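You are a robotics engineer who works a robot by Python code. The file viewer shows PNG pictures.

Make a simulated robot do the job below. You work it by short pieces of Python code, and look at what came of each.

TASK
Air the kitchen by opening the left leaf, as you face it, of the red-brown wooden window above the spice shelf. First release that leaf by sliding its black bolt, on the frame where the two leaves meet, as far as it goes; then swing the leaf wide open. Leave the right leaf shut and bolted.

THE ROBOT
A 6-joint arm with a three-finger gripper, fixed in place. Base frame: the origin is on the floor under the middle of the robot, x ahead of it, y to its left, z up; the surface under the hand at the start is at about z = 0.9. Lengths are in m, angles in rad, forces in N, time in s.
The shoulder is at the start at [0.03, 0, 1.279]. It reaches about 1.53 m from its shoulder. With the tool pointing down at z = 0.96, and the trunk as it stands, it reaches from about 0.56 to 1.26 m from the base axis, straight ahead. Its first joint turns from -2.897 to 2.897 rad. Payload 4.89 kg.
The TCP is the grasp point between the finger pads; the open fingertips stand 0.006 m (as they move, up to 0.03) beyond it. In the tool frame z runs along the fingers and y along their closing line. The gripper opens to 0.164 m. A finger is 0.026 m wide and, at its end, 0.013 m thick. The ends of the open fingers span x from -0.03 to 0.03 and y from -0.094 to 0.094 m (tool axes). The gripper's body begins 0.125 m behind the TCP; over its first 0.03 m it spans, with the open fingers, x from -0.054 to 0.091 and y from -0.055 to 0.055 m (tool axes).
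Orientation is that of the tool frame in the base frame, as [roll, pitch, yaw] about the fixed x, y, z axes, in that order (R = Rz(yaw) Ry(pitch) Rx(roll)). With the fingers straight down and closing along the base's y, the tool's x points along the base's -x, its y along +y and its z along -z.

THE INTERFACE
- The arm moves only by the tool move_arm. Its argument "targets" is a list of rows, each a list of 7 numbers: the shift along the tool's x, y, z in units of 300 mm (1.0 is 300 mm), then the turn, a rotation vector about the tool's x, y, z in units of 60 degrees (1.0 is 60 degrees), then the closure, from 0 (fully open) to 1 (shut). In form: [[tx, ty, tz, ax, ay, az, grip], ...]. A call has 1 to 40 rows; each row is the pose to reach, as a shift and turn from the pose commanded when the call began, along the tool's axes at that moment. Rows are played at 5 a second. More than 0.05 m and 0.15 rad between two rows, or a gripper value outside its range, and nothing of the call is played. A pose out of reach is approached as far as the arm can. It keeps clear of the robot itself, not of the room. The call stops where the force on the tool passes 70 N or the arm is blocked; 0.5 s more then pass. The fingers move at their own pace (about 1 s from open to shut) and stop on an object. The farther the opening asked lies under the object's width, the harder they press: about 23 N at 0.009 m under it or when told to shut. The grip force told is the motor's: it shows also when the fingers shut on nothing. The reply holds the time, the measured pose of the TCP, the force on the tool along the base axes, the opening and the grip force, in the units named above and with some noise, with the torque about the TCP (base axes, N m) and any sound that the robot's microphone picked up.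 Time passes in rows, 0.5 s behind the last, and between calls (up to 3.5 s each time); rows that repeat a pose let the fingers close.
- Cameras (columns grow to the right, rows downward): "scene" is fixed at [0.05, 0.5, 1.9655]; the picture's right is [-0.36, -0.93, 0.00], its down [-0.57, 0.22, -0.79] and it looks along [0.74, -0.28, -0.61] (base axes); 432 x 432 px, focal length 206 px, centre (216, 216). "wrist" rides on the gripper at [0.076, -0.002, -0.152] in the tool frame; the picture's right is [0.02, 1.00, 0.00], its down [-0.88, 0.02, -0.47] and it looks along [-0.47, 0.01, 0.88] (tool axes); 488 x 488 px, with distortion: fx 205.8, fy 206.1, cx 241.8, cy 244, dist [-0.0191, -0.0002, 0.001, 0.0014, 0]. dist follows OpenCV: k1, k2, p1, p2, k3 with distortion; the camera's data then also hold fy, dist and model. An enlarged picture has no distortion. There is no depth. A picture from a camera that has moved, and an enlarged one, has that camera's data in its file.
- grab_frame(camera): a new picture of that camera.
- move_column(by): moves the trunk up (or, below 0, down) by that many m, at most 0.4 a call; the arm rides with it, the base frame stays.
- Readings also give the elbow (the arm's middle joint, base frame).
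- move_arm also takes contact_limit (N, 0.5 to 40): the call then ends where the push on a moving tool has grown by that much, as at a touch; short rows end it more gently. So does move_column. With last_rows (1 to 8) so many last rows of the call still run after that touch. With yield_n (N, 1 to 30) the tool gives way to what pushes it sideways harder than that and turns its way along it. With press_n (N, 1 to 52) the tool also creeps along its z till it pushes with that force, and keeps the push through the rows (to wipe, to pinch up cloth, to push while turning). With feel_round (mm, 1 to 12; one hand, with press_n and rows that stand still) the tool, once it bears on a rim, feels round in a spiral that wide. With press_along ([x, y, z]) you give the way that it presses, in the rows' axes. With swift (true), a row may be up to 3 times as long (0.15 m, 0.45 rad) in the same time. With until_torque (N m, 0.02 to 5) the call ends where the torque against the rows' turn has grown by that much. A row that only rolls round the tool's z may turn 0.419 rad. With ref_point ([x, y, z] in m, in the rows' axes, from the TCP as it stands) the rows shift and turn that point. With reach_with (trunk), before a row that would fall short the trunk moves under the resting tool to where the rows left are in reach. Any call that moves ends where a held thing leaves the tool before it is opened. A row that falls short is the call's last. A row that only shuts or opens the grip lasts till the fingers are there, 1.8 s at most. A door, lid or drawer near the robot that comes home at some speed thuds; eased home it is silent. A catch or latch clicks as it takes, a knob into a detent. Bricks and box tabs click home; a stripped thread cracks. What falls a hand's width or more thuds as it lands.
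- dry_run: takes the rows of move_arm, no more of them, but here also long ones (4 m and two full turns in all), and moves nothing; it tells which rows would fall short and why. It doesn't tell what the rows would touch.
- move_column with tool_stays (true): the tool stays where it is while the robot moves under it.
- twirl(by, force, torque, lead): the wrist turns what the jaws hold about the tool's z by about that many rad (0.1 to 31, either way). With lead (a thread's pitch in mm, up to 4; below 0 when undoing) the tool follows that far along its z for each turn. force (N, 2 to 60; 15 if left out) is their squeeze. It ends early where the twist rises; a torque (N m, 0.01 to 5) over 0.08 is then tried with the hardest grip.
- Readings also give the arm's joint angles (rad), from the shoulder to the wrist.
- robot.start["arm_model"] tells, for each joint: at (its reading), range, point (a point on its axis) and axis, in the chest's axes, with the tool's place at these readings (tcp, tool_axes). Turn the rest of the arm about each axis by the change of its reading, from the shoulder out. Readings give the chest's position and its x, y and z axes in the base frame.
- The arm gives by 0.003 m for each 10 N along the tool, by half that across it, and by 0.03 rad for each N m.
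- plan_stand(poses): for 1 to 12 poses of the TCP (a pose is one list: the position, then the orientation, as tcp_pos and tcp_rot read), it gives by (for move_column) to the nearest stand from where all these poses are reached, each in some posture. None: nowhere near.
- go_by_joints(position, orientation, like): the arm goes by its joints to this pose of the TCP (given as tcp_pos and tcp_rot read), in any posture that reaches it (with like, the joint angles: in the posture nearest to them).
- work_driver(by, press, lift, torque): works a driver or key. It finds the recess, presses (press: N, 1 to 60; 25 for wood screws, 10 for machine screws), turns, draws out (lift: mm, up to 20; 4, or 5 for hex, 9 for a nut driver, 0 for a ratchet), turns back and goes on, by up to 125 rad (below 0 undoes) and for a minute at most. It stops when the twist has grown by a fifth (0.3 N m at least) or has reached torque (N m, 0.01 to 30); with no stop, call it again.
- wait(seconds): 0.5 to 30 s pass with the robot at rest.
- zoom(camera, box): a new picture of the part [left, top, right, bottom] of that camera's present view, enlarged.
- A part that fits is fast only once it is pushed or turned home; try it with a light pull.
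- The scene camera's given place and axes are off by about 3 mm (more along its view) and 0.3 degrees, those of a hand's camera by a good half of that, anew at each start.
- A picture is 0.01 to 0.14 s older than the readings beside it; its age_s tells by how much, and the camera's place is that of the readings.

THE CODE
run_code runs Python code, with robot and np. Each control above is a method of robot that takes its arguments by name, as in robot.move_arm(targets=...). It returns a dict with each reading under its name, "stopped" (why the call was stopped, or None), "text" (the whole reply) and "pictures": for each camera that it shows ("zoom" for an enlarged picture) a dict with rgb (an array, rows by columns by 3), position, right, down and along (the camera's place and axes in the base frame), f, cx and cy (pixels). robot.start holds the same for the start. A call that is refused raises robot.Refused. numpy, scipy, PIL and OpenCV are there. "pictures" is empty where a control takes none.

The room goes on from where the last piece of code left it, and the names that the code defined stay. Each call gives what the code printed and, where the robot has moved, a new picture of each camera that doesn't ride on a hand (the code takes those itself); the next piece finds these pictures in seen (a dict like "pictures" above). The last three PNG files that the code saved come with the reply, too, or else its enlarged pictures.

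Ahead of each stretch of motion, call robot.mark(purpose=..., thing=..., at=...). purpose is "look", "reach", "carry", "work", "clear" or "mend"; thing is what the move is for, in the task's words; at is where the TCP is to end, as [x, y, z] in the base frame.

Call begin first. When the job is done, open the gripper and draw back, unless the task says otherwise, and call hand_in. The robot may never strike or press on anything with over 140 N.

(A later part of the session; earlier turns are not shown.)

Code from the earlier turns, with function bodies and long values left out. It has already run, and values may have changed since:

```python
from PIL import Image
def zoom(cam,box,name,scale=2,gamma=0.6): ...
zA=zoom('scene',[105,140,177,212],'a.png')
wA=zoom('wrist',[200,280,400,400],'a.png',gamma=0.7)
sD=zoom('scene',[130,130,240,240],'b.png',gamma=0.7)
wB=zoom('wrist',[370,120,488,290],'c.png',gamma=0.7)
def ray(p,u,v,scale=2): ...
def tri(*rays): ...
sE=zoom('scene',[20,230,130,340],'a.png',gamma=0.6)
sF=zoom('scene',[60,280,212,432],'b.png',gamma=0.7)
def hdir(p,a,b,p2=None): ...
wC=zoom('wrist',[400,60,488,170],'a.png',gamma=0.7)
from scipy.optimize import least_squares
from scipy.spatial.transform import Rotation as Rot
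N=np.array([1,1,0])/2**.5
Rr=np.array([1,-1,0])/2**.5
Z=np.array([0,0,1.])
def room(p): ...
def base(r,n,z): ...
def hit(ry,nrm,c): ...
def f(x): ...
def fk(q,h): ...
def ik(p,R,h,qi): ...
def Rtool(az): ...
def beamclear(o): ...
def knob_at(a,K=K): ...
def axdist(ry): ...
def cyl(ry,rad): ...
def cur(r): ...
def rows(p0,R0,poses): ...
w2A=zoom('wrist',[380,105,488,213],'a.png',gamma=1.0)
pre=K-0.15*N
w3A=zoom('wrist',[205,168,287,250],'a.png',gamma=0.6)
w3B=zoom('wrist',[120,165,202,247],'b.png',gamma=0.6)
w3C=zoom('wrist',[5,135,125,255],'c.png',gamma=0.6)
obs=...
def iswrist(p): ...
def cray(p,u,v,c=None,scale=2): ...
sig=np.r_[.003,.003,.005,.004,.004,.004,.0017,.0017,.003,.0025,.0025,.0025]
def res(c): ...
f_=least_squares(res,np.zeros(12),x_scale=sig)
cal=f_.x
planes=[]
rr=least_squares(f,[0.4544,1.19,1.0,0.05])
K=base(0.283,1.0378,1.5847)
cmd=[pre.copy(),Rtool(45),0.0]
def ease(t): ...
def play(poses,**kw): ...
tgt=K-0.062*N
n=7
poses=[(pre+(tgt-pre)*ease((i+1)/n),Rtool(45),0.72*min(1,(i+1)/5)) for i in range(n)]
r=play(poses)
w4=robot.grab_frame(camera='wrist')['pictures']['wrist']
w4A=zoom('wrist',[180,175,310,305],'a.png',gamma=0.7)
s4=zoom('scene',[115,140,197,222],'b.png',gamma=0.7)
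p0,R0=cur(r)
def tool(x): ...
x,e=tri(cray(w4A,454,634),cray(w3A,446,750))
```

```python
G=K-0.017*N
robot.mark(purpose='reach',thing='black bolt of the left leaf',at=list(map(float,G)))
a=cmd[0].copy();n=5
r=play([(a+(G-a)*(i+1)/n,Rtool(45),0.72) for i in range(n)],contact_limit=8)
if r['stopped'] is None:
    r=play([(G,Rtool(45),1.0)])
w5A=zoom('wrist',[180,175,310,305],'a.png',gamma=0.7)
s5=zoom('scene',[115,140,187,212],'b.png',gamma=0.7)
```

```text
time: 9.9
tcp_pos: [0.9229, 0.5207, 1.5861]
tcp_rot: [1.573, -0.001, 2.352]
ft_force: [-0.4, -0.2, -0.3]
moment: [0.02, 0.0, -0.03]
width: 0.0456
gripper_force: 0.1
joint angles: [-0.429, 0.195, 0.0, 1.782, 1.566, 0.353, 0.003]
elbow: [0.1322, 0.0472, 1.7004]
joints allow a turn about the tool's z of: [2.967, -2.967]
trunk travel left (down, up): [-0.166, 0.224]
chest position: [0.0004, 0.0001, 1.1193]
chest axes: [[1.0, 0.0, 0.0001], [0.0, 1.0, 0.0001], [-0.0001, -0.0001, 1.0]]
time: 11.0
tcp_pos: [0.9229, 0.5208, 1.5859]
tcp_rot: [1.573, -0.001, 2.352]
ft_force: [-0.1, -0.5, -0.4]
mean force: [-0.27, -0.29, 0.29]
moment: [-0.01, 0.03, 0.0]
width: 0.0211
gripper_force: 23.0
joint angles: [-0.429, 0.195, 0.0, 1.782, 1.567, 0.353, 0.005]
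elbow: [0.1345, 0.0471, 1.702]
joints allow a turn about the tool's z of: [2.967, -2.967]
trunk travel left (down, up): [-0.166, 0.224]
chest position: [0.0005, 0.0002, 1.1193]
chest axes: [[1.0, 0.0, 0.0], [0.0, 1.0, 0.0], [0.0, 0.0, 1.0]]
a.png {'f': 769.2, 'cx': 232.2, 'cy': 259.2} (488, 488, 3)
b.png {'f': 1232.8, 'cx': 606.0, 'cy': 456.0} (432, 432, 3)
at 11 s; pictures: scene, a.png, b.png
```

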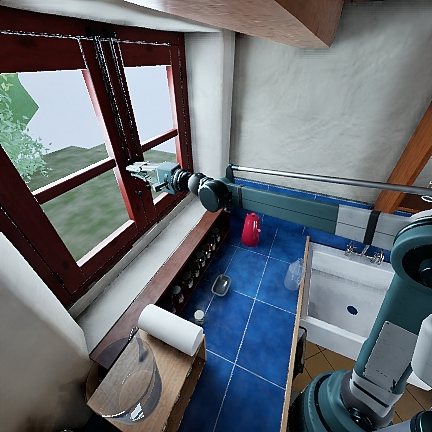

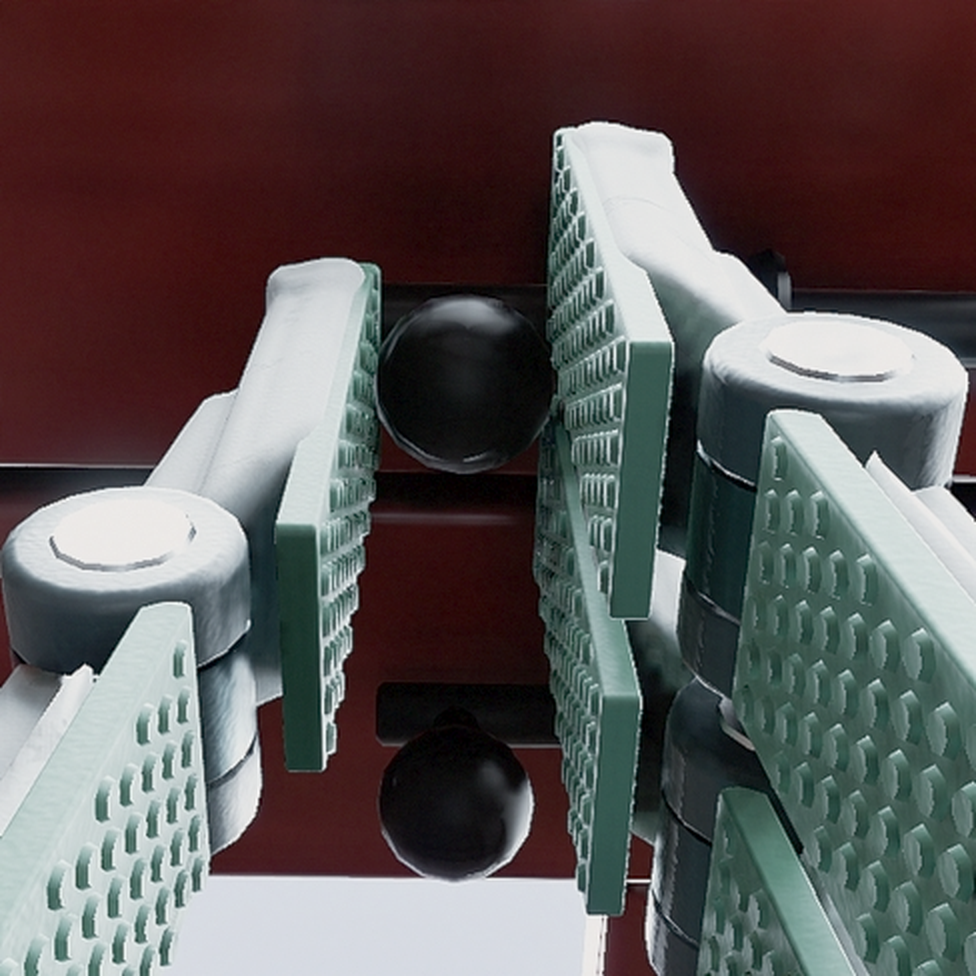

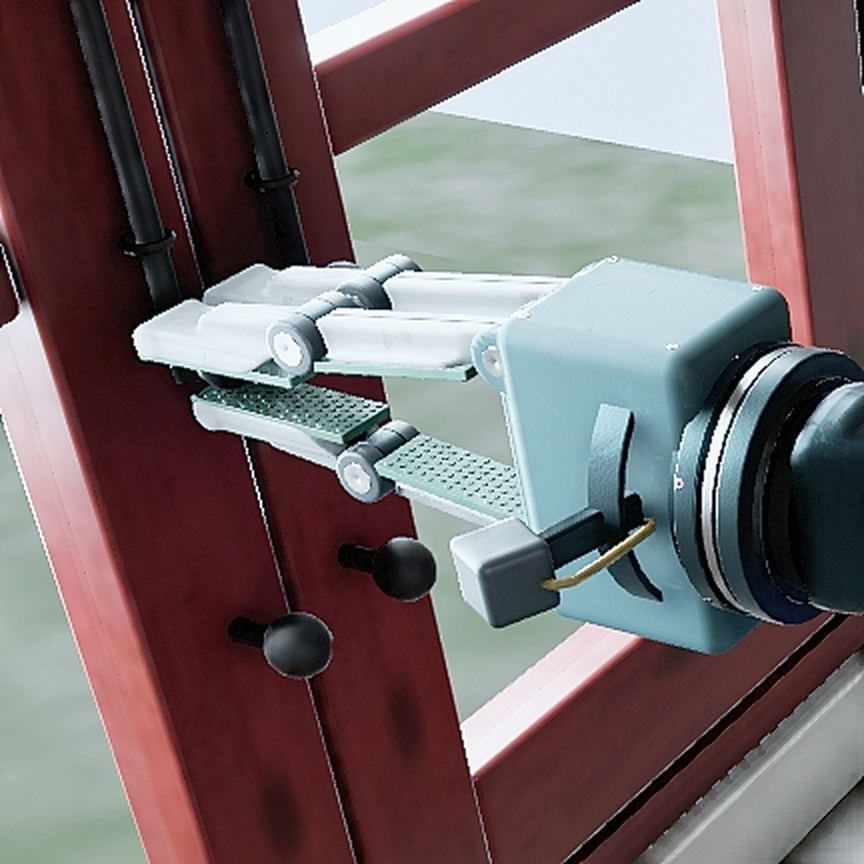

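```python
robot.mark(purpose='work',thing='black bolt of the left leaf',at=list(map(float,G-0.03*Z)))
r=play([(G-Z*0.003*(i+1),Rtool(45),1.0) for i in range(18)],contact_limit=16)
print(r['stopped'],room(np.array(r['tcp_pos'])))
w6A=zoom('wrist',[180,175,310,305],'a.png',gamma=0.7)
s6=zoom('scene',[70,15,142,87],'b.png',gamma=0.6)
```

```text
time: 14.0
tcp_pos: [0.9211, 0.521, 1.5548]
tcp_rot: [1.559, -0.003, 2.347]
ft_force: [0.8, 0.0, 5.4]
moment: [0.18, -0.07, 0.06]
width: 0.0211
gripper_force: 22.8
joint angles: [-0.431, 0.208, 0.0, 1.845, 1.604, 0.347, -0.028]
elbow: [0.1408, 0.0497, 1.6979]
joints allow a turn about the tool's z of: [2.967, -2.967]
trunk travel left (down, up): [-0.166, 0.224]
chest position: [0.0003, -0.0, 1.1193]
chest axes: [[1.0, 0.0, 0.0002], [0.0, 1.0, 0.0002], [-0.0002, -0.0002, 1.0]]
stopped in row 12: the force on the tool changed by as much as was asked; the commanded pose now lies on the row's line, as far along as the tool got
stopped in row 12: the force on the tool changed by as much as was asked; the commanded pose now lies on the row's line, as far along as the tool got [0.2829 1.0197 1.5548]
a.png {'f': 769.2, 'cx': 232.2, 'cy': 259.2} (488, 488, 3)
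b.png {'f': 1232.8, 'cx': 876.0, 'cy': 1206.0} (432, 432, 3)
at 14 s; pictures: scene, a.png, b.png
```

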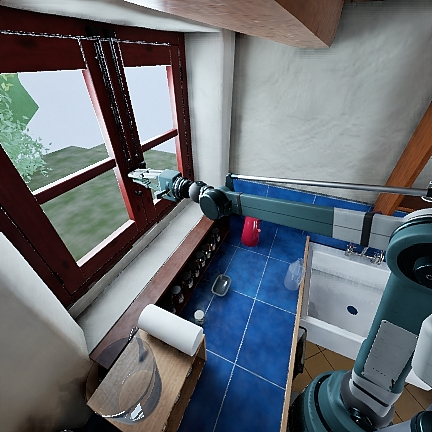

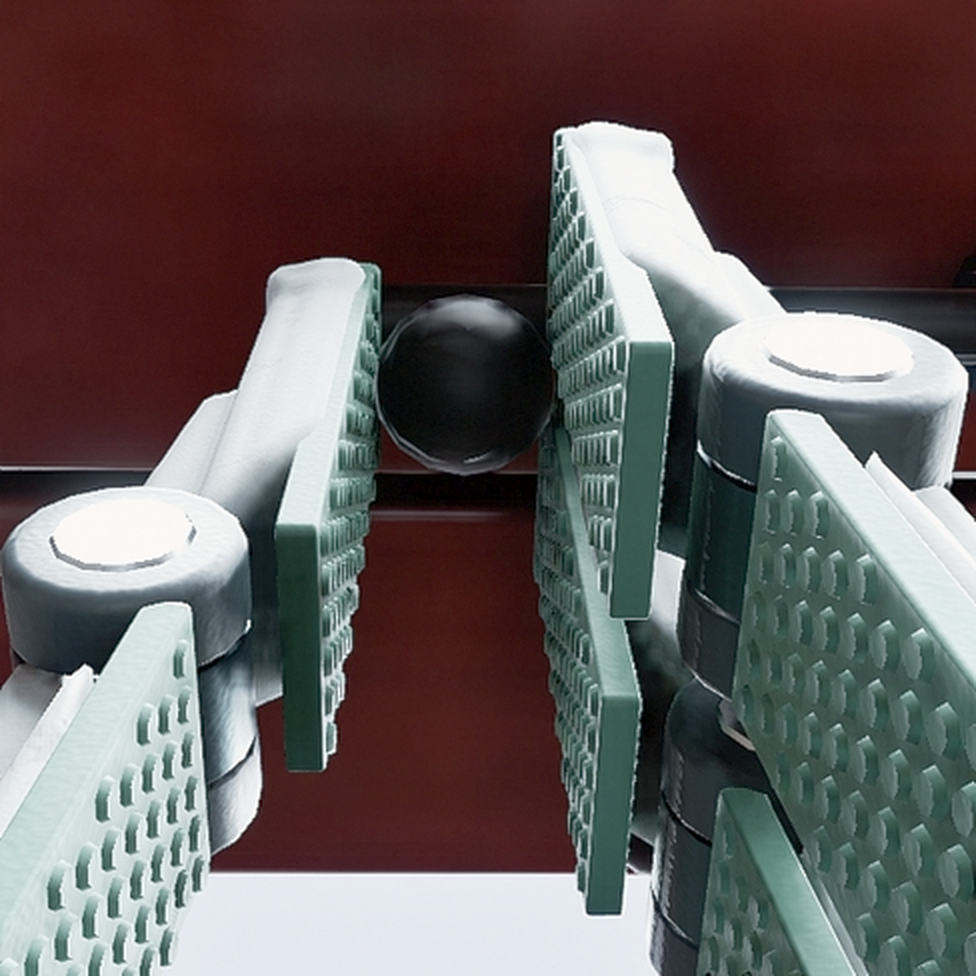

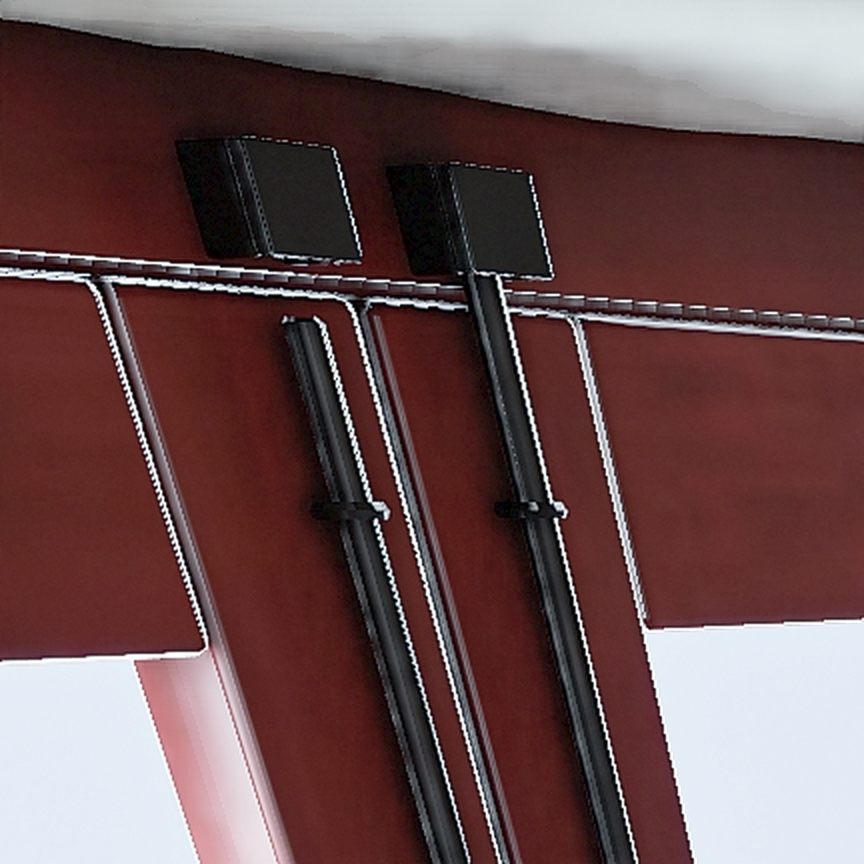

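```python
cmd[:]=[G-0.0315*Z,Rtool(45),1.0]
H=base(-0.1447,1.0636,0)
K1=K-0.031*Z
def knob_at(a): return H+Rot.from_euler('z',-a,degrees=True).apply(K1-H)
n=16;poses=[]
for i in range(n):
    t=ease((i+1)/n);R=Rtool(45-9*t);poses.append((knob_at(35*t)-0.017*R[:,2],R,1.0))
d=robot.dry_run(targets=rows(cmd[0],cmd[1],poses));print(d['text'])
if 'every row' in d['text']:
    robot.mark(purpose='work',thing='left leaf of the window',at=list(map(float,poses[-1][0])))
    r=play(poses);print(cmd[0])
    w7=robot.grab_frame(camera='wrist')['pictures']['wrist']; Image.fromarray(w7['rgb']).resize((976,976),Image.LANCZOS).save('w.png')
    w7A=zoom('wrist',[180,175,310,305],'a.png',gamma=0.7)
    s7=zoom('scene',[130,150,250,270],'b.png',gamma=0.6)
```

```text
every row is in reach
time: 17.7
tcp_pos: [0.686, 0.4191, 1.5554]
tcp_rot: [1.572, -0.001, 2.197]
ft_force: [0.0, 0.6, 0.3]
moment: [-0.01, 0.1, 0.0]
width: 0.0211
gripper_force: 22.9
joint angles: [-0.532, -0.253, 0.0, 1.824, 1.559, 0.096, 0.014]
elbow: [-0.0988, -0.0732, 1.6967]
joints allow a turn about the tool's z of: [2.967, -2.967]
trunk travel left (down, up): [-0.166, 0.224]
chest position: [0.0005, 0.0004, 1.1193]
chest axes: [[1.0, 0.0, -0.0001], [0.0, 1.0, -0.0002], [0.0001, 0.0002, 1.0]]
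[0.6849 0.4187 1.5537]
a.png {'f': 769.2, 'cx': 232.2, 'cy': 259.2} (488, 488, 3)
b.png {'f': 739.7, 'cx': 309.6, 'cy': 237.6} (432, 432, 3)
at 18 s; pictures: scene, w.png, a.png, b.png
```

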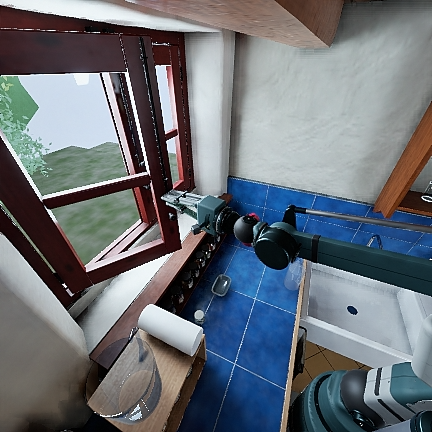

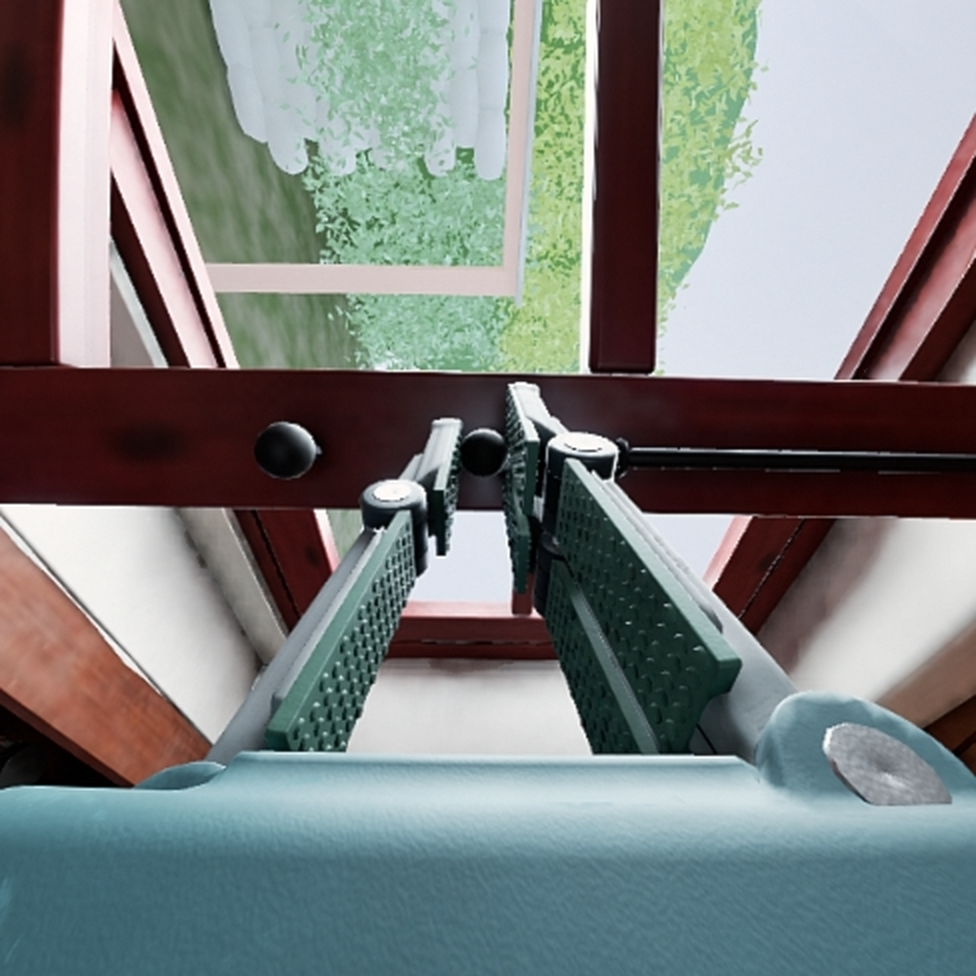

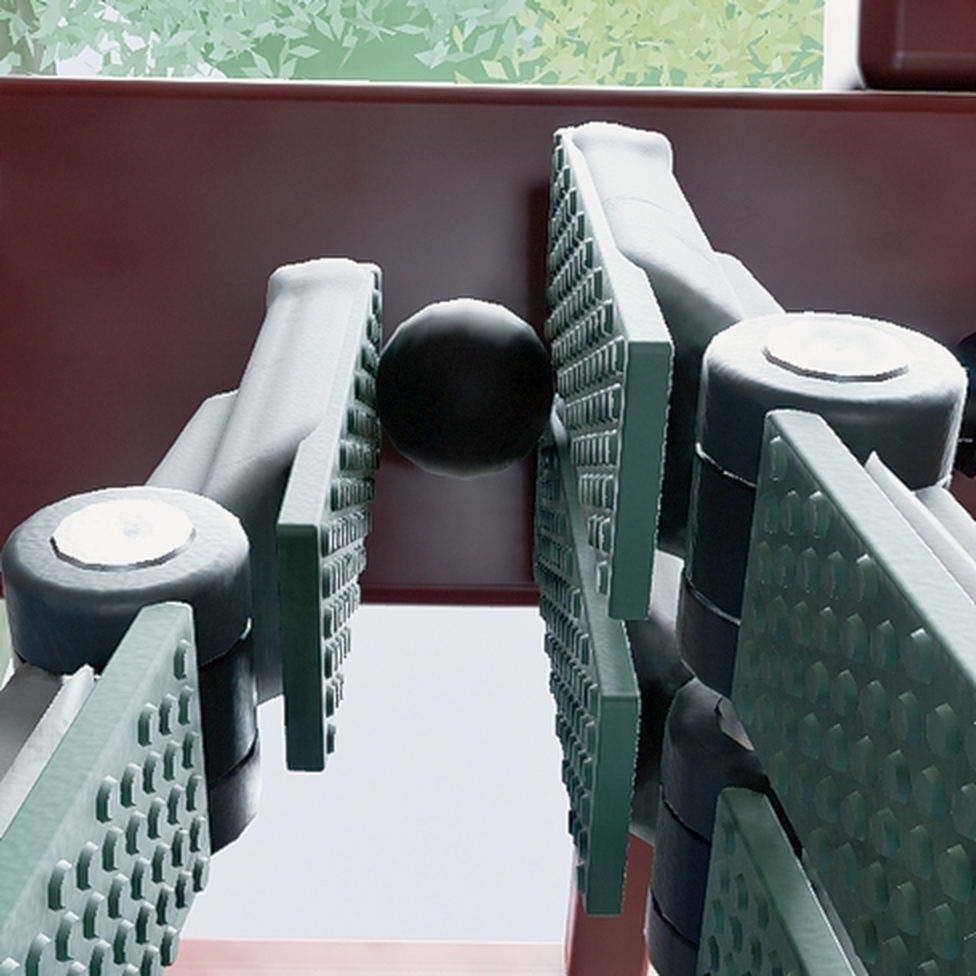

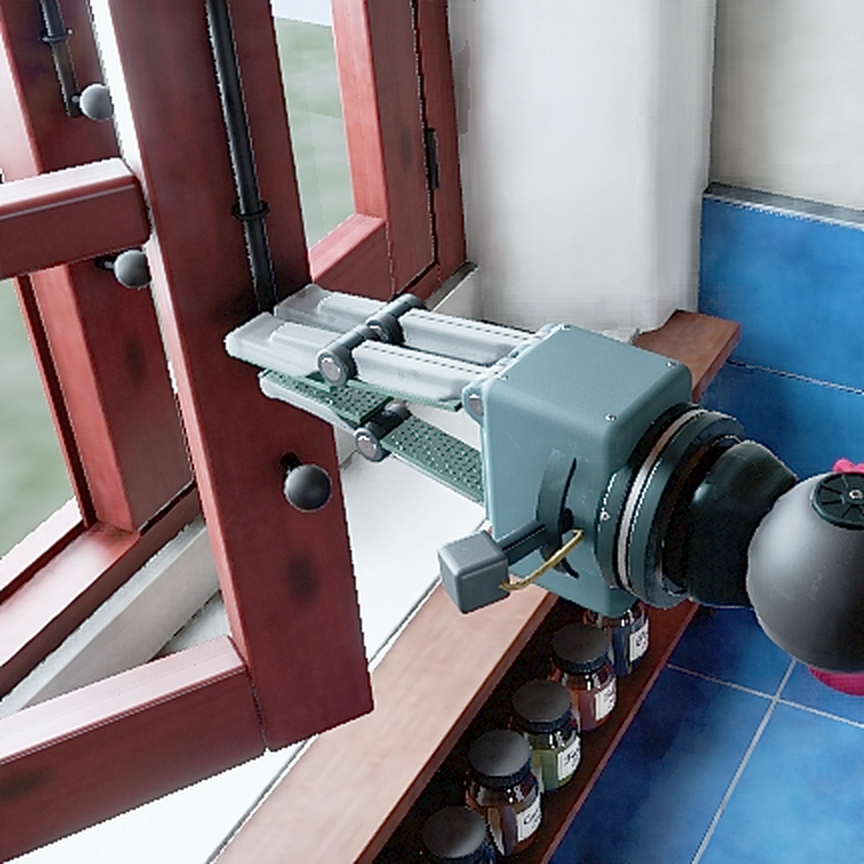

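```python
for px in [(137,530),(97,520)]: print('R leaf edge',room(hit(cray(s7,*px),Z,1.246)))
def leafc(p,a): return room(Rot.from_euler('z',a,degrees=True).apply(p-H))
for px in [(372,712),(268,750)]: print('L leaf bottom',leafc(hit(cray(s7,*px),Z,1.247),35))
for px in [(246,668),(228,637)]: print('L rail top',leafc(hit(cray(s7,*px),Z,1.324),35))
# jug handle: lies in a vertical plane through the jug's axis
jc=(hit(cray(sF,440,660),Z,1.145)+hit(cray(wC,455,485),Z,1.145))/2
hl,e=tri(cray(sF,458,462),cray(wC,405,700));print(room(jc),room(hl),e)
for a in [(585,888),(375,820),(700,845)]:
    best=min([(tri(cray(sF,*b),cray(wC,*a))[1][0],b) for b in [(425,272),(438,272),(450,300),(460,330),(468,365),(472,400),(410,285),(400,310),(395,340)]])
    print(a,best,room(tri(cray(sF,*best[1]),cray(wC,*a))[0]))
dd=hl-jc;dd[2]=0;dd/=np.linalg.norm(dd);nn=np.cross(dd,Z)
for a in [(585,888),(375,820),(700,845),(800,740),(885,756)]: print(a,room(hit(cray(wC,*a),nn,jc@nn)))
sj=zoom('scene',[100,310,172,382],'a.png',gamma=0.8)
```

```text
R leaf edge [0.3208 1.0686 1.246 ]
R leaf edge [0.318  1.1042 1.246 ]
L leaf bottom [0.4554 0.0053 1.247 ]
L leaf bottom [0.3849 0.0091 1.247 ]
L rail top [0.3817 0.0075 1.324 ]
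L rail top [0.3815 0.0391 1.324 ]
[-0.2683  0.6671  1.145 ] [-0.2015  0.7038  1.1848] [0.0013, 0.0013]
(585, 888) (0.0009, (425, 272)) [-0.1556  0.7336  1.2993]
(375, 820) (0.0007, (468, 365)) [-0.1641  0.7215  1.2096]
(700, 845) (0.0005, (410, 285)) [-0.1696  0.7249  1.3242]
(585, 888) [-0.1534  0.7302  1.3025]
(375, 820) [-0.1662  0.7232  1.2058]
(700, 845) [-0.1672  0.7226  1.3278]
(800, 740) [-0.194   0.7079  1.333 ]
(885, 756) [-0.191   0.7096  1.3593]
a.png {'f': 1232.8, 'cx': 696.0, 'cy': -564.0} (432, 432, 3)
at 18 s; pictures: a.png
```

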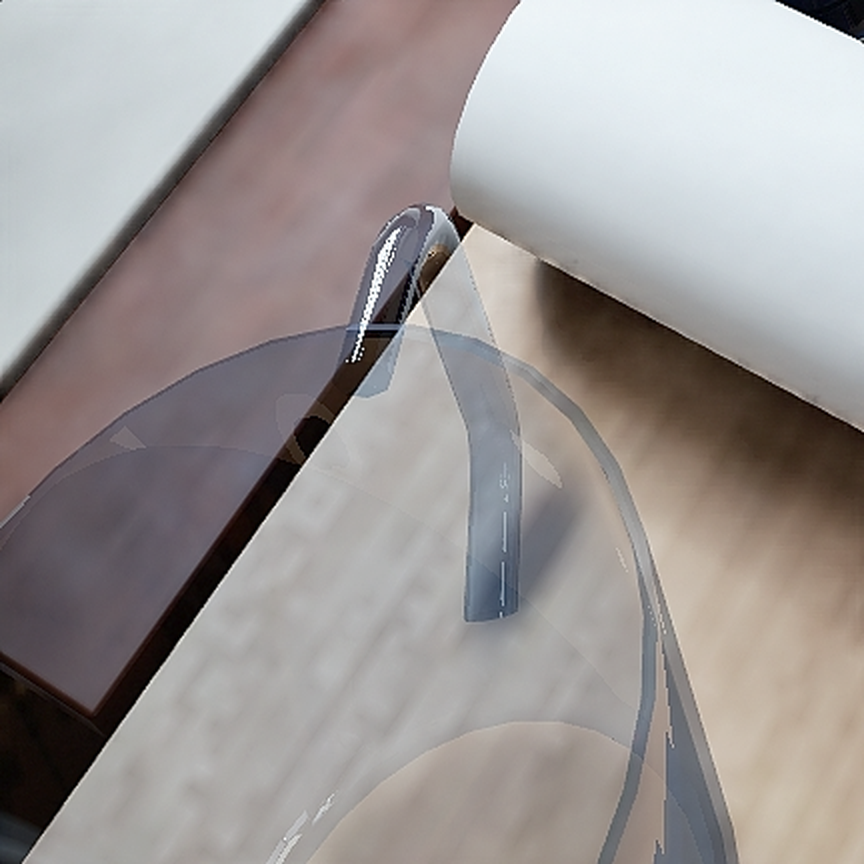

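```python
def leafp(s,w,a,z=1.5537): return H+Rot.from_euler('z',-a,degrees=True).apply(base(s,w,0))+z*Z
def clear(p,R,a):
    pts=[(s,w) for s in np.linspace(0.1,0.456,180) for w in(0.005,0.041)]+[(0.456,w) for w in np.linspace(0.005,0.041,12)]+[(0.4277+0.005*np.cos(t),-0.003+0.005*np.sin(t)) for t in np.linspace(0,6.3,12)]
    X=H+Rot.from_euler('z',-a,degrees=True).apply(np.array([base(s,w,0) for s,w in pts]))
    T=(X-p)@R;m=9
    for x0,x1,z0,z1 in [(-.03,.03,-.02,.03),(-.034,.034,-.125,-.02),(-.056,.10,-.3,-.125)]:
        dx=np.maximum(x0-T[:,0],T[:,0]-x1);dz=np.maximum(z0-T[:,2],T[:,2]-z1)
        d=np.where((dx<0)&(dz<0),np.maximum(dx,dz),np.hypot(np.maximum(dx,0),np.maximum(dz,0)));m=min(m,d.min())
    return m
c0=leafc(cmd[0],35)[:2];print(c0)
B=np.array([c0,(0.525,-0.125),(0.60,0.05),(0.469,0.081)])
n=13;tr=[(cmd[0].copy(),cmd[1].copy(),0.74)]
for i in range(n):
    t=ease((i+1)/n);b=(1-t)**3*B[0]+3*t*(1-t)**2*B[1]+3*t*t*(1-t)*B[2]+t**3*B[3]
    tr.append((leafp(*b,35),Rtool(36+39*t),0.74))
print([round(float(clear(p,R,35)),3) for p,R,g in tr]);print([round(float(np.linalg.norm(tr[i+1][0]-tr[i][0])),3) for i in range(n)])
from scipy.optimize import brentq
def pushpose(a):
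    R=Rtool(75+10*(a-33.5)/51.5);s=0.464
    w=brentq(lambda w:clear(leafp(s,w,a),R,a),0.055,0.13);return leafp(s,w,a),R,0.74
n=26
ang=[33.5+51.5*(1-(1-t)**3*(1+3*t)) for t in (np.arange(n)+1)/n]
pp=[pushpose(a) for a in ang]
print([round(float(np.linalg.norm(b[0]-a[0])),3) for a,b in zip([tr[-1]]+pp,pp)])
print(robot.dry_run(targets=rows(cmd[0],cmd[1],tr+pp))['text'])
for p,R,g in pp[::5]:
    wv=p-0.297*R[:,2]-[0.03,0,0];print(room(p),np.degrees(np.arctan2(wv[1],wv[0])),np.hypot(*wv[:2]))
```

```text
[ 0.4352 -0.0411]
[0.002, 0.008, 0.02, 0.035, 0.046, 0.051, 0.049, 0.043, 0.04, 0.031, 0.017, 0.015, 0.013, 0.012]
[0.006, 0.015, 0.02, 0.021, 0.023, 0.025, 0.027, 0.028, 0.027, 0.026, 0.023, 0.017, 0.007]
[0.007, 0.01, 0.015, 0.02, 0.023, 0.026, 0.027, 0.028, 0.028, 0.027, 0.026, 0.025, 0.024, 0.022, 0.02, 0.018, 0.016, 0.014, 0.011, 0.01, 0.006, 0.005, 0.003, 0.002, 0.001, 0.0]
every row is in reach
[0.2796 0.863  1.5537] 10.14714821210793 0.7126844451095892
[0.2313 0.7828 1.5537] 9.16156466357043 0.6297662361048254
[0.1355 0.6863 1.5537] 10.855976369004214 0.5119206818369023
[0.0408 0.6307 1.5537] 16.561207713465 0.42838623381595115
[-0.0124  0.6113  1.5537] 21.62729298261301 0.3941263791747697
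[-0.0227  0.6085  1.5537] 22.77531904629828 0.38864686882224536
at 18 s; pictures: scene
```

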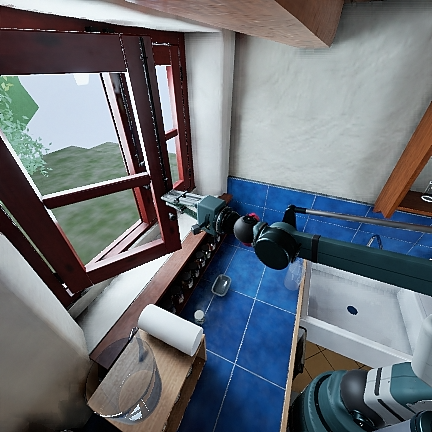

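```python
robot.mark(purpose='reach',thing='left leaf of the window',at=list(map(float,tr[-1][0])))
r=play(tr);print(cmd[0])
w8=robot.grab_frame(camera='wrist')['pictures']['wrist']; Image.fromarray(w8['rgb']).resize((976,976),Image.LANCZOS).save('w.png')
s8=zoom('scene',[130,150,250,270],'b.png',gamma=0.6)
```

```text
time: 21.4
tcp_pos: [0.8118, 0.4069, 1.5544]
tcp_rot: [1.57, 0.002, 2.884]
ft_force: [0.0, -0.6, 0.1]
moment: [-0.02, 0.03, -0.01]
width: 0.0425
gripper_force: 0.0
joint angles: [-0.168, 0.152, 0.0, 1.848, 1.571, 1.147, -0.002]
elbow: [0.1177, 0.0155, 1.7066]
joints allow a turn about the tool's z of: [2.967, -2.967]
trunk travel left (down, up): [-0.166, 0.224]
chest position: [0.0005, 0.0001, 1.1193]
chest axes: [[1.0, 0.0, 0.0], [0.0, 1.0, 0.0001], [0.0, -0.0001, 1.0]]
[0.811  0.4066 1.5537]
b.png {'f': 739.7, 'cx': 309.6, 'cy': 237.6} (432, 432, 3)
at 21 s; pictures: scene, w.png, b.png
```

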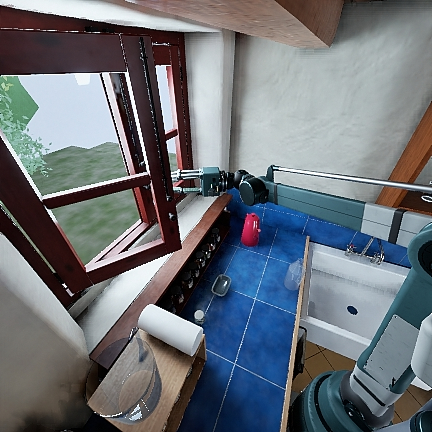

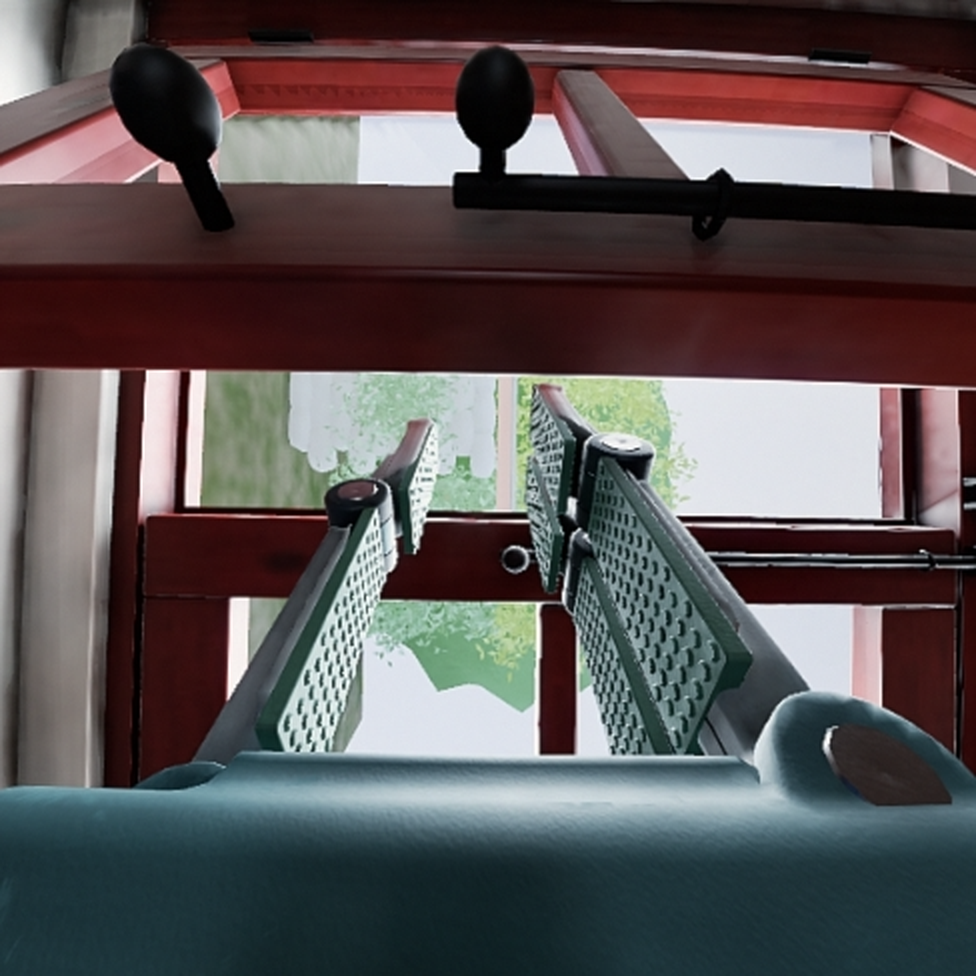

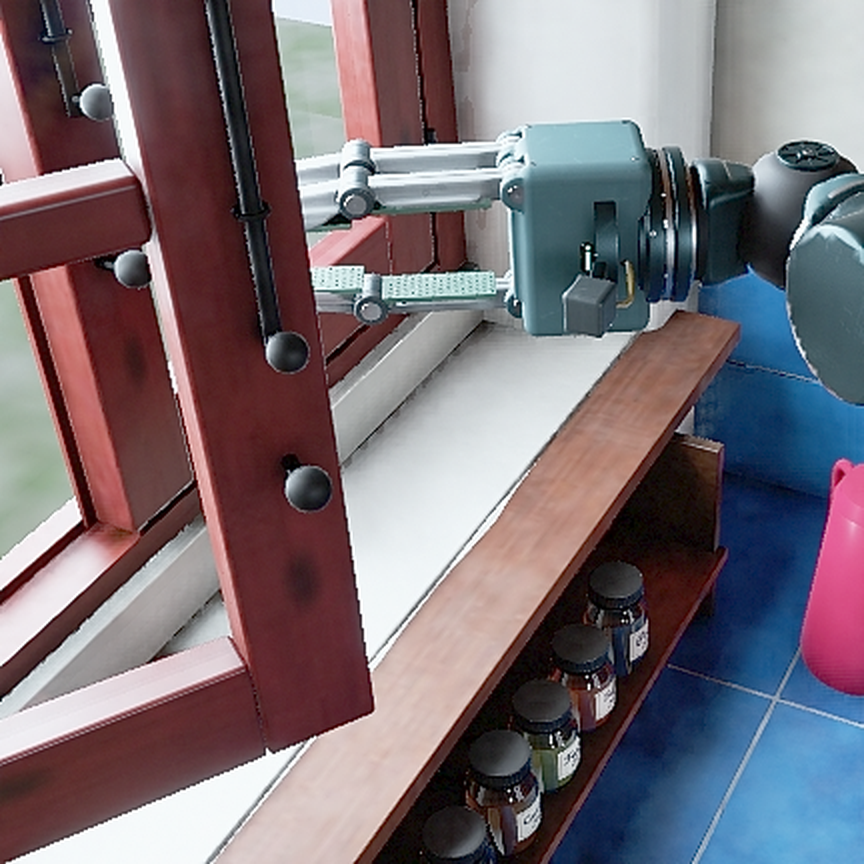

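```python
n=18
pp=[pushpose(33.6+(66-33.6)*ease((i+1)/n)) for i in range(n)]
robot.mark(purpose='work',thing='left leaf of the window',at=list(map(float,pp[-1][0])))
r=play(pp);print(cmd[0])
w9=robot.grab_frame(camera='wrist')['pictures']['wrist']; Image.fromarray(w9['rgb']).resize((976,976),Image.LANCZOS).save('w.png')
s9=zoom('scene',[100,240,240,380],'b.png',gamma=0.6)
```

```text
time: 25.3
tcp_pos: [0.5535, 0.393, 1.5561]
tcp_rot: [1.568, -0.001, 2.989]
ft_force: [0.1, 1.0, 0.1]
moment: [0.0, 0.0, 0.02]
width: 0.0425
gripper_force: 0.0
joint angles: [-0.204, -0.237, 0.0, 1.831, 1.574, 1.213, 0.002]
elbow: [-0.1081, -0.0303, 1.694]
joints allow a turn about the tool's z of: [2.967, -2.967]
trunk travel left (down, up): [-0.166, 0.224]
chest position: [0.0005, 0.0002, 1.1193]
chest axes: [[1.0, 0.0, 0.0], [0.0, 1.0, 0.0], [0.0, 0.0, 1.0]]
[0.5549 0.3938 1.5537]
b.png {'f': 634.0, 'cx': 357.9, 'cy': -74.1} (432, 432, 3)
at 25 s; pictures: scene, w.png, b.png
```

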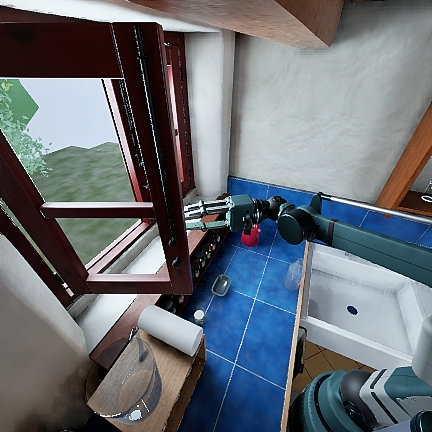

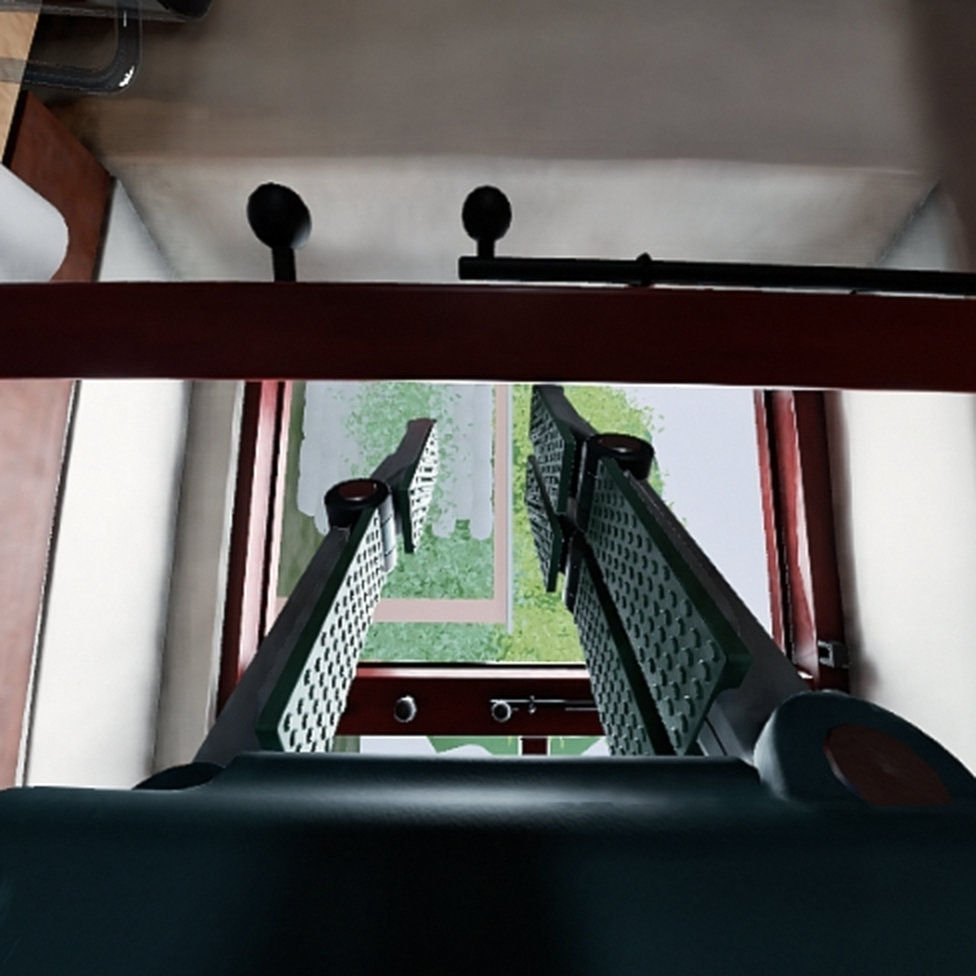

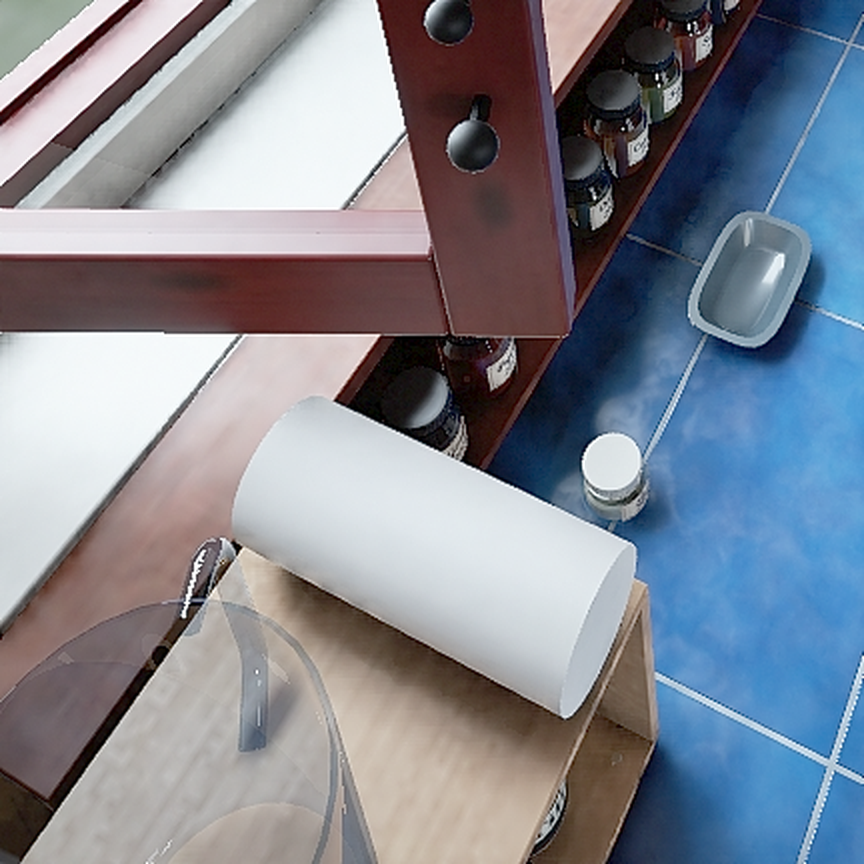

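```python
def onrad(ry,rad):
    o,d=ry;c=H[:2];a=d[:2]@d[:2];b=2*(o[:2]-c)@d[:2];cc=(o[:2]-c)@(o[:2]-c)-rad**2
    return [room(o+d*(-b+s*np.sqrt(max(0,b*b-4*a*cc)))/2/a) for s in(-1,1)]
def angle(p,w):
    v=room(p-H);rad=np.hypot(*v[:2]);return np.degrees(np.arctan2(-v[1],v[0])+np.arcsin(w/rad)),rad
print(angle(hit(cray(s9,569,335),Z,1.247),0.005),angle(hit(cray(s9,472,147),Z,1.4653),-0.025))
# lower edge height given the leaf's plane from the pull knob
a=angle(hit(cray(s9,472,147),Z,1.4653),-0.025)[0]
nl=Rot.from_euler('z',-a,degrees=True).apply(N)
for px in [(560,336),(300,334),(20,331)]: print(room(hit(cray(s9,*px),nl,H@nl+0.005)))
w9A=zoom('wrist',[0,70,82,152],'a.png',gamma=0.7)
print(room(np.array(w9A['position'])))
```

```text
(np.float64(66.25260491642712), np.float64(0.45865324911547956)) (np.float64(66.40406666017589), np.float64(0.42878570096299295))
[0.0413 0.6503 1.2478]
[-0.0233  0.7982  1.2483]
[-0.0928  0.9572  1.2498]
a.png {'f': 1087.5, 'cx': 1349.8, 'cy': 976.8} (488, 488, 3)
[0.1426 0.502  1.5531]
at 25 s; pictures: a.png
```

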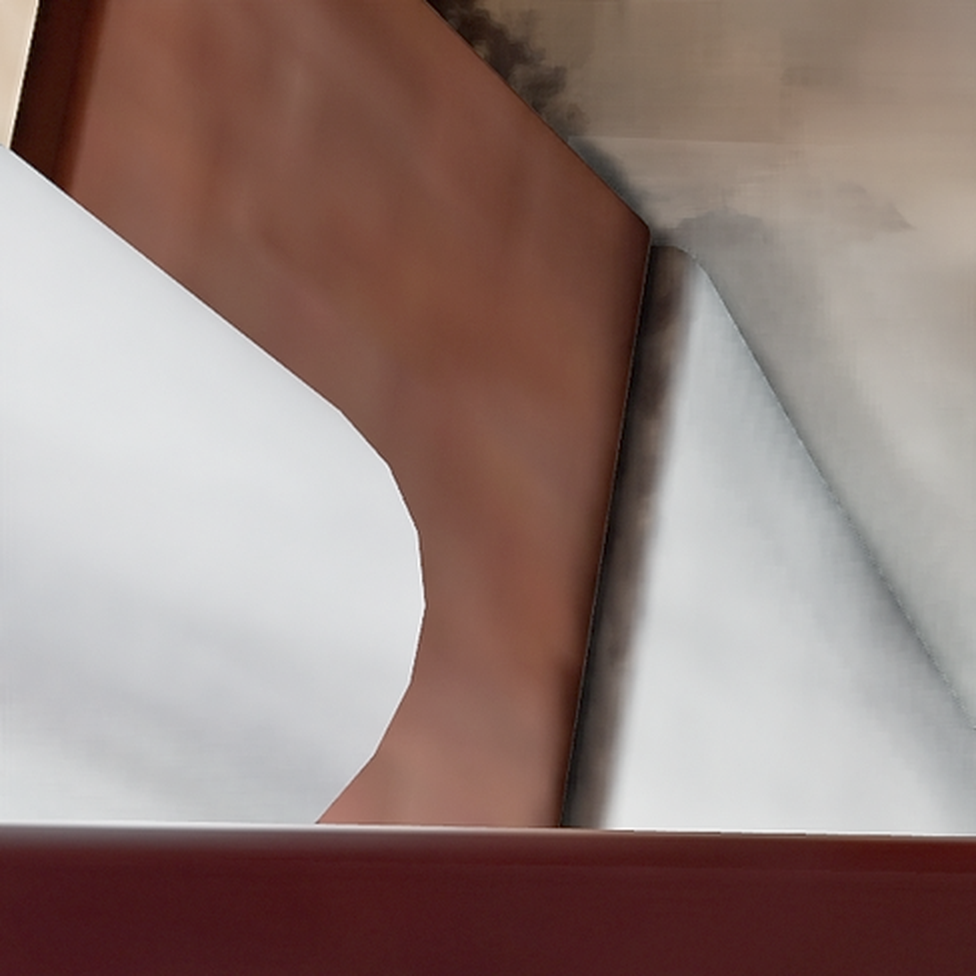

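```python
o,d1=cray(w9A,20,158);_,d2=cray(w9A,335,405);nn=np.cross(d1,d2);nn/=np.linalg.norm(nn)
print('roll radius check',abs((base(-0.0765,0.76,1.1896)-o)@nn))
n=16
pp=[pushpose(66+19*(i+1)/n) for i in range(n)]
robot.mark(purpose='work',thing='left leaf of the window',at=list(map(float,pp[-1][0])))
r=play(pp,contact_limit=7);print(cmd[0])
w10=robot.grab_frame(camera='wrist')['pictures']['wrist']; Image.fromarray(w10['rgb']).resize((976,976),Image.LANCZOS).save('w.png')
s10=zoom('scene',[100,240,240,380],'b.png',gamma=0.6)
```

```text
roll radius check 0.04560530988718096
time: 31.7
tcp_pos: [0.4146, 0.4464, 1.555]
tcp_rot: [1.566, -0.003, 3.05]
ft_force: [-0.3, 1.1, 0.5]
moment: [0.0, 0.01, -0.01]
width: 0.0425
gripper_force: 0.1
joint angles: [-0.4, -0.435, 0.0, 1.761, 1.578, 1.082, 0.0]
elbow: [-0.2024, -0.0965, 1.6576]
joints allow a turn about the tool's z of: [2.967, -2.967]
trunk travel left (down, up): [-0.166, 0.224]
chest position: [0.0005, 0.0001, 1.1193]
chest axes: [[1.0, 0.0, 0.0], [0.0, 1.0, 0.0001], [0.0, -0.0001, 1.0]]
[0.4142 0.4463 1.5537]
b.png {'f': 634.0, 'cx': 357.9, 'cy': -74.1} (432, 432, 3)
at 32 s; pictures: scene, w.png, b.png
```

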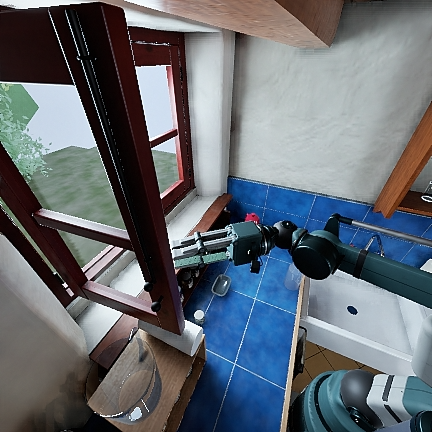

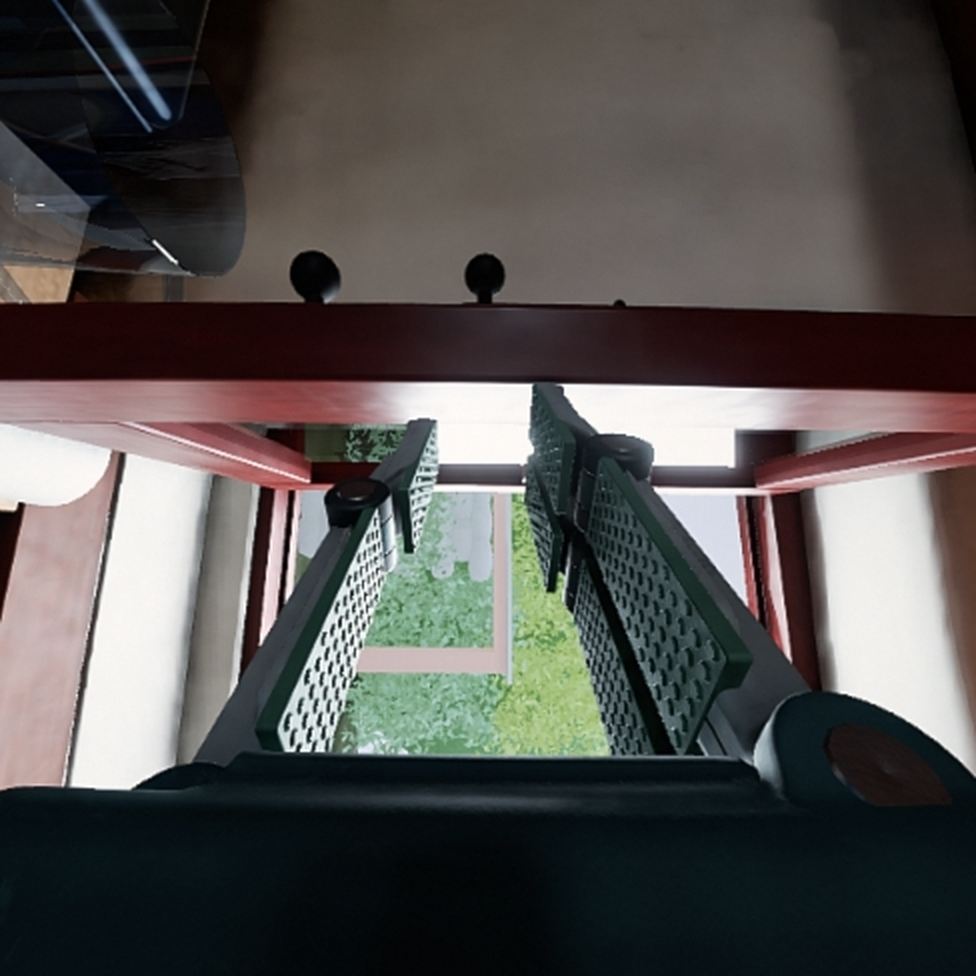

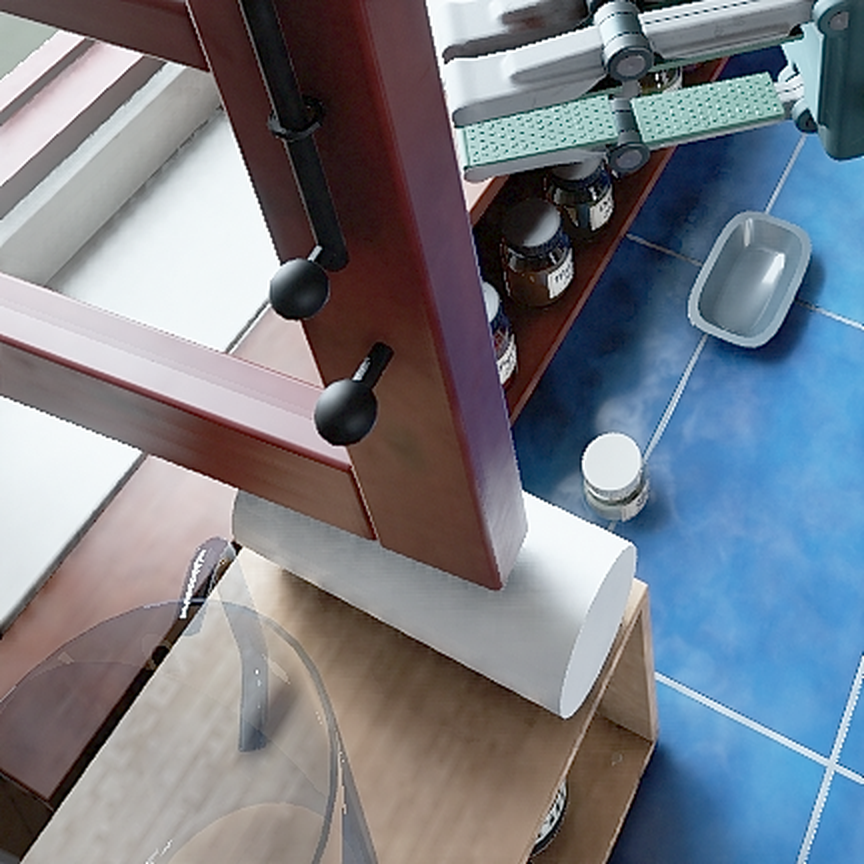

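```python
a=cmd[0].copy();b=a+0.17*Rr-0.08*N;n=9
robot.mark(purpose='clear',thing='left leaf of the window',at=list(map(float,b)))
r=play([(a+(b-a)*ease((i+1)/n),cmd[1],0.74*max(0,1-max(0,i-1)/6)) for i in range(n)])
s11=zoom('scene',[100,240,240,380],'a.png',gamma=0.6)
print(angle(hit(cray(s11,499,590),Z,1.248),0.005))
print('bolt knob',onrad(cray(s11,299,289),0.4285))
w11=robot.grab_frame(camera='wrist')['pictures']['wrist']; Image.fromarray(w11['rgb']).resize((976,976),Image.LANCZOS).save('w.png')
w11A=zoom('wrist',[170,280,440,390],'b.png',gamma=0.6)
```

```text
time: 33.9
tcp_pos: [0.4792, 0.2685, 1.5555]
tcp_rot: [1.57, -0.003, 3.058]
ft_force: [-0.3, 0.6, 0.1]
moment: [0.03, 0.0, -0.03]
width: 0.1639
gripper_force: 0.0
joint angles: [0.065, -0.363, 0.0, 1.789, 1.571, 1.552, 0.003]
elbow: [-0.1793, 0.0138, 1.6721]
joints allow a turn about the tool's z of: [2.967, -2.967]
trunk travel left (down, up): [-0.166, 0.224]
chest position: [0.0005, 0.0002, 1.1193]
chest axes: [[1.0, -0.0001, 0.0], [0.0001, 1.0, 0.0], [0.0, 0.0, 1.0]]
a.png {'f': 634.0, 'cx': 357.9, 'cy': -74.1} (432, 432, 3)
(np.float64(85.10844218208963), np.float64(0.458535426284269))
bolt knob [array([-0.1359,  0.6352,  1.5541]), array([0.269 , 1.1753, 0.6559])]
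b.png {'f': 364.3, 'cx': 128.9, 'cy': 80.0} (488, 488, 3)
at 34 s; pictures: scene, a.png, w.png, b.png
```

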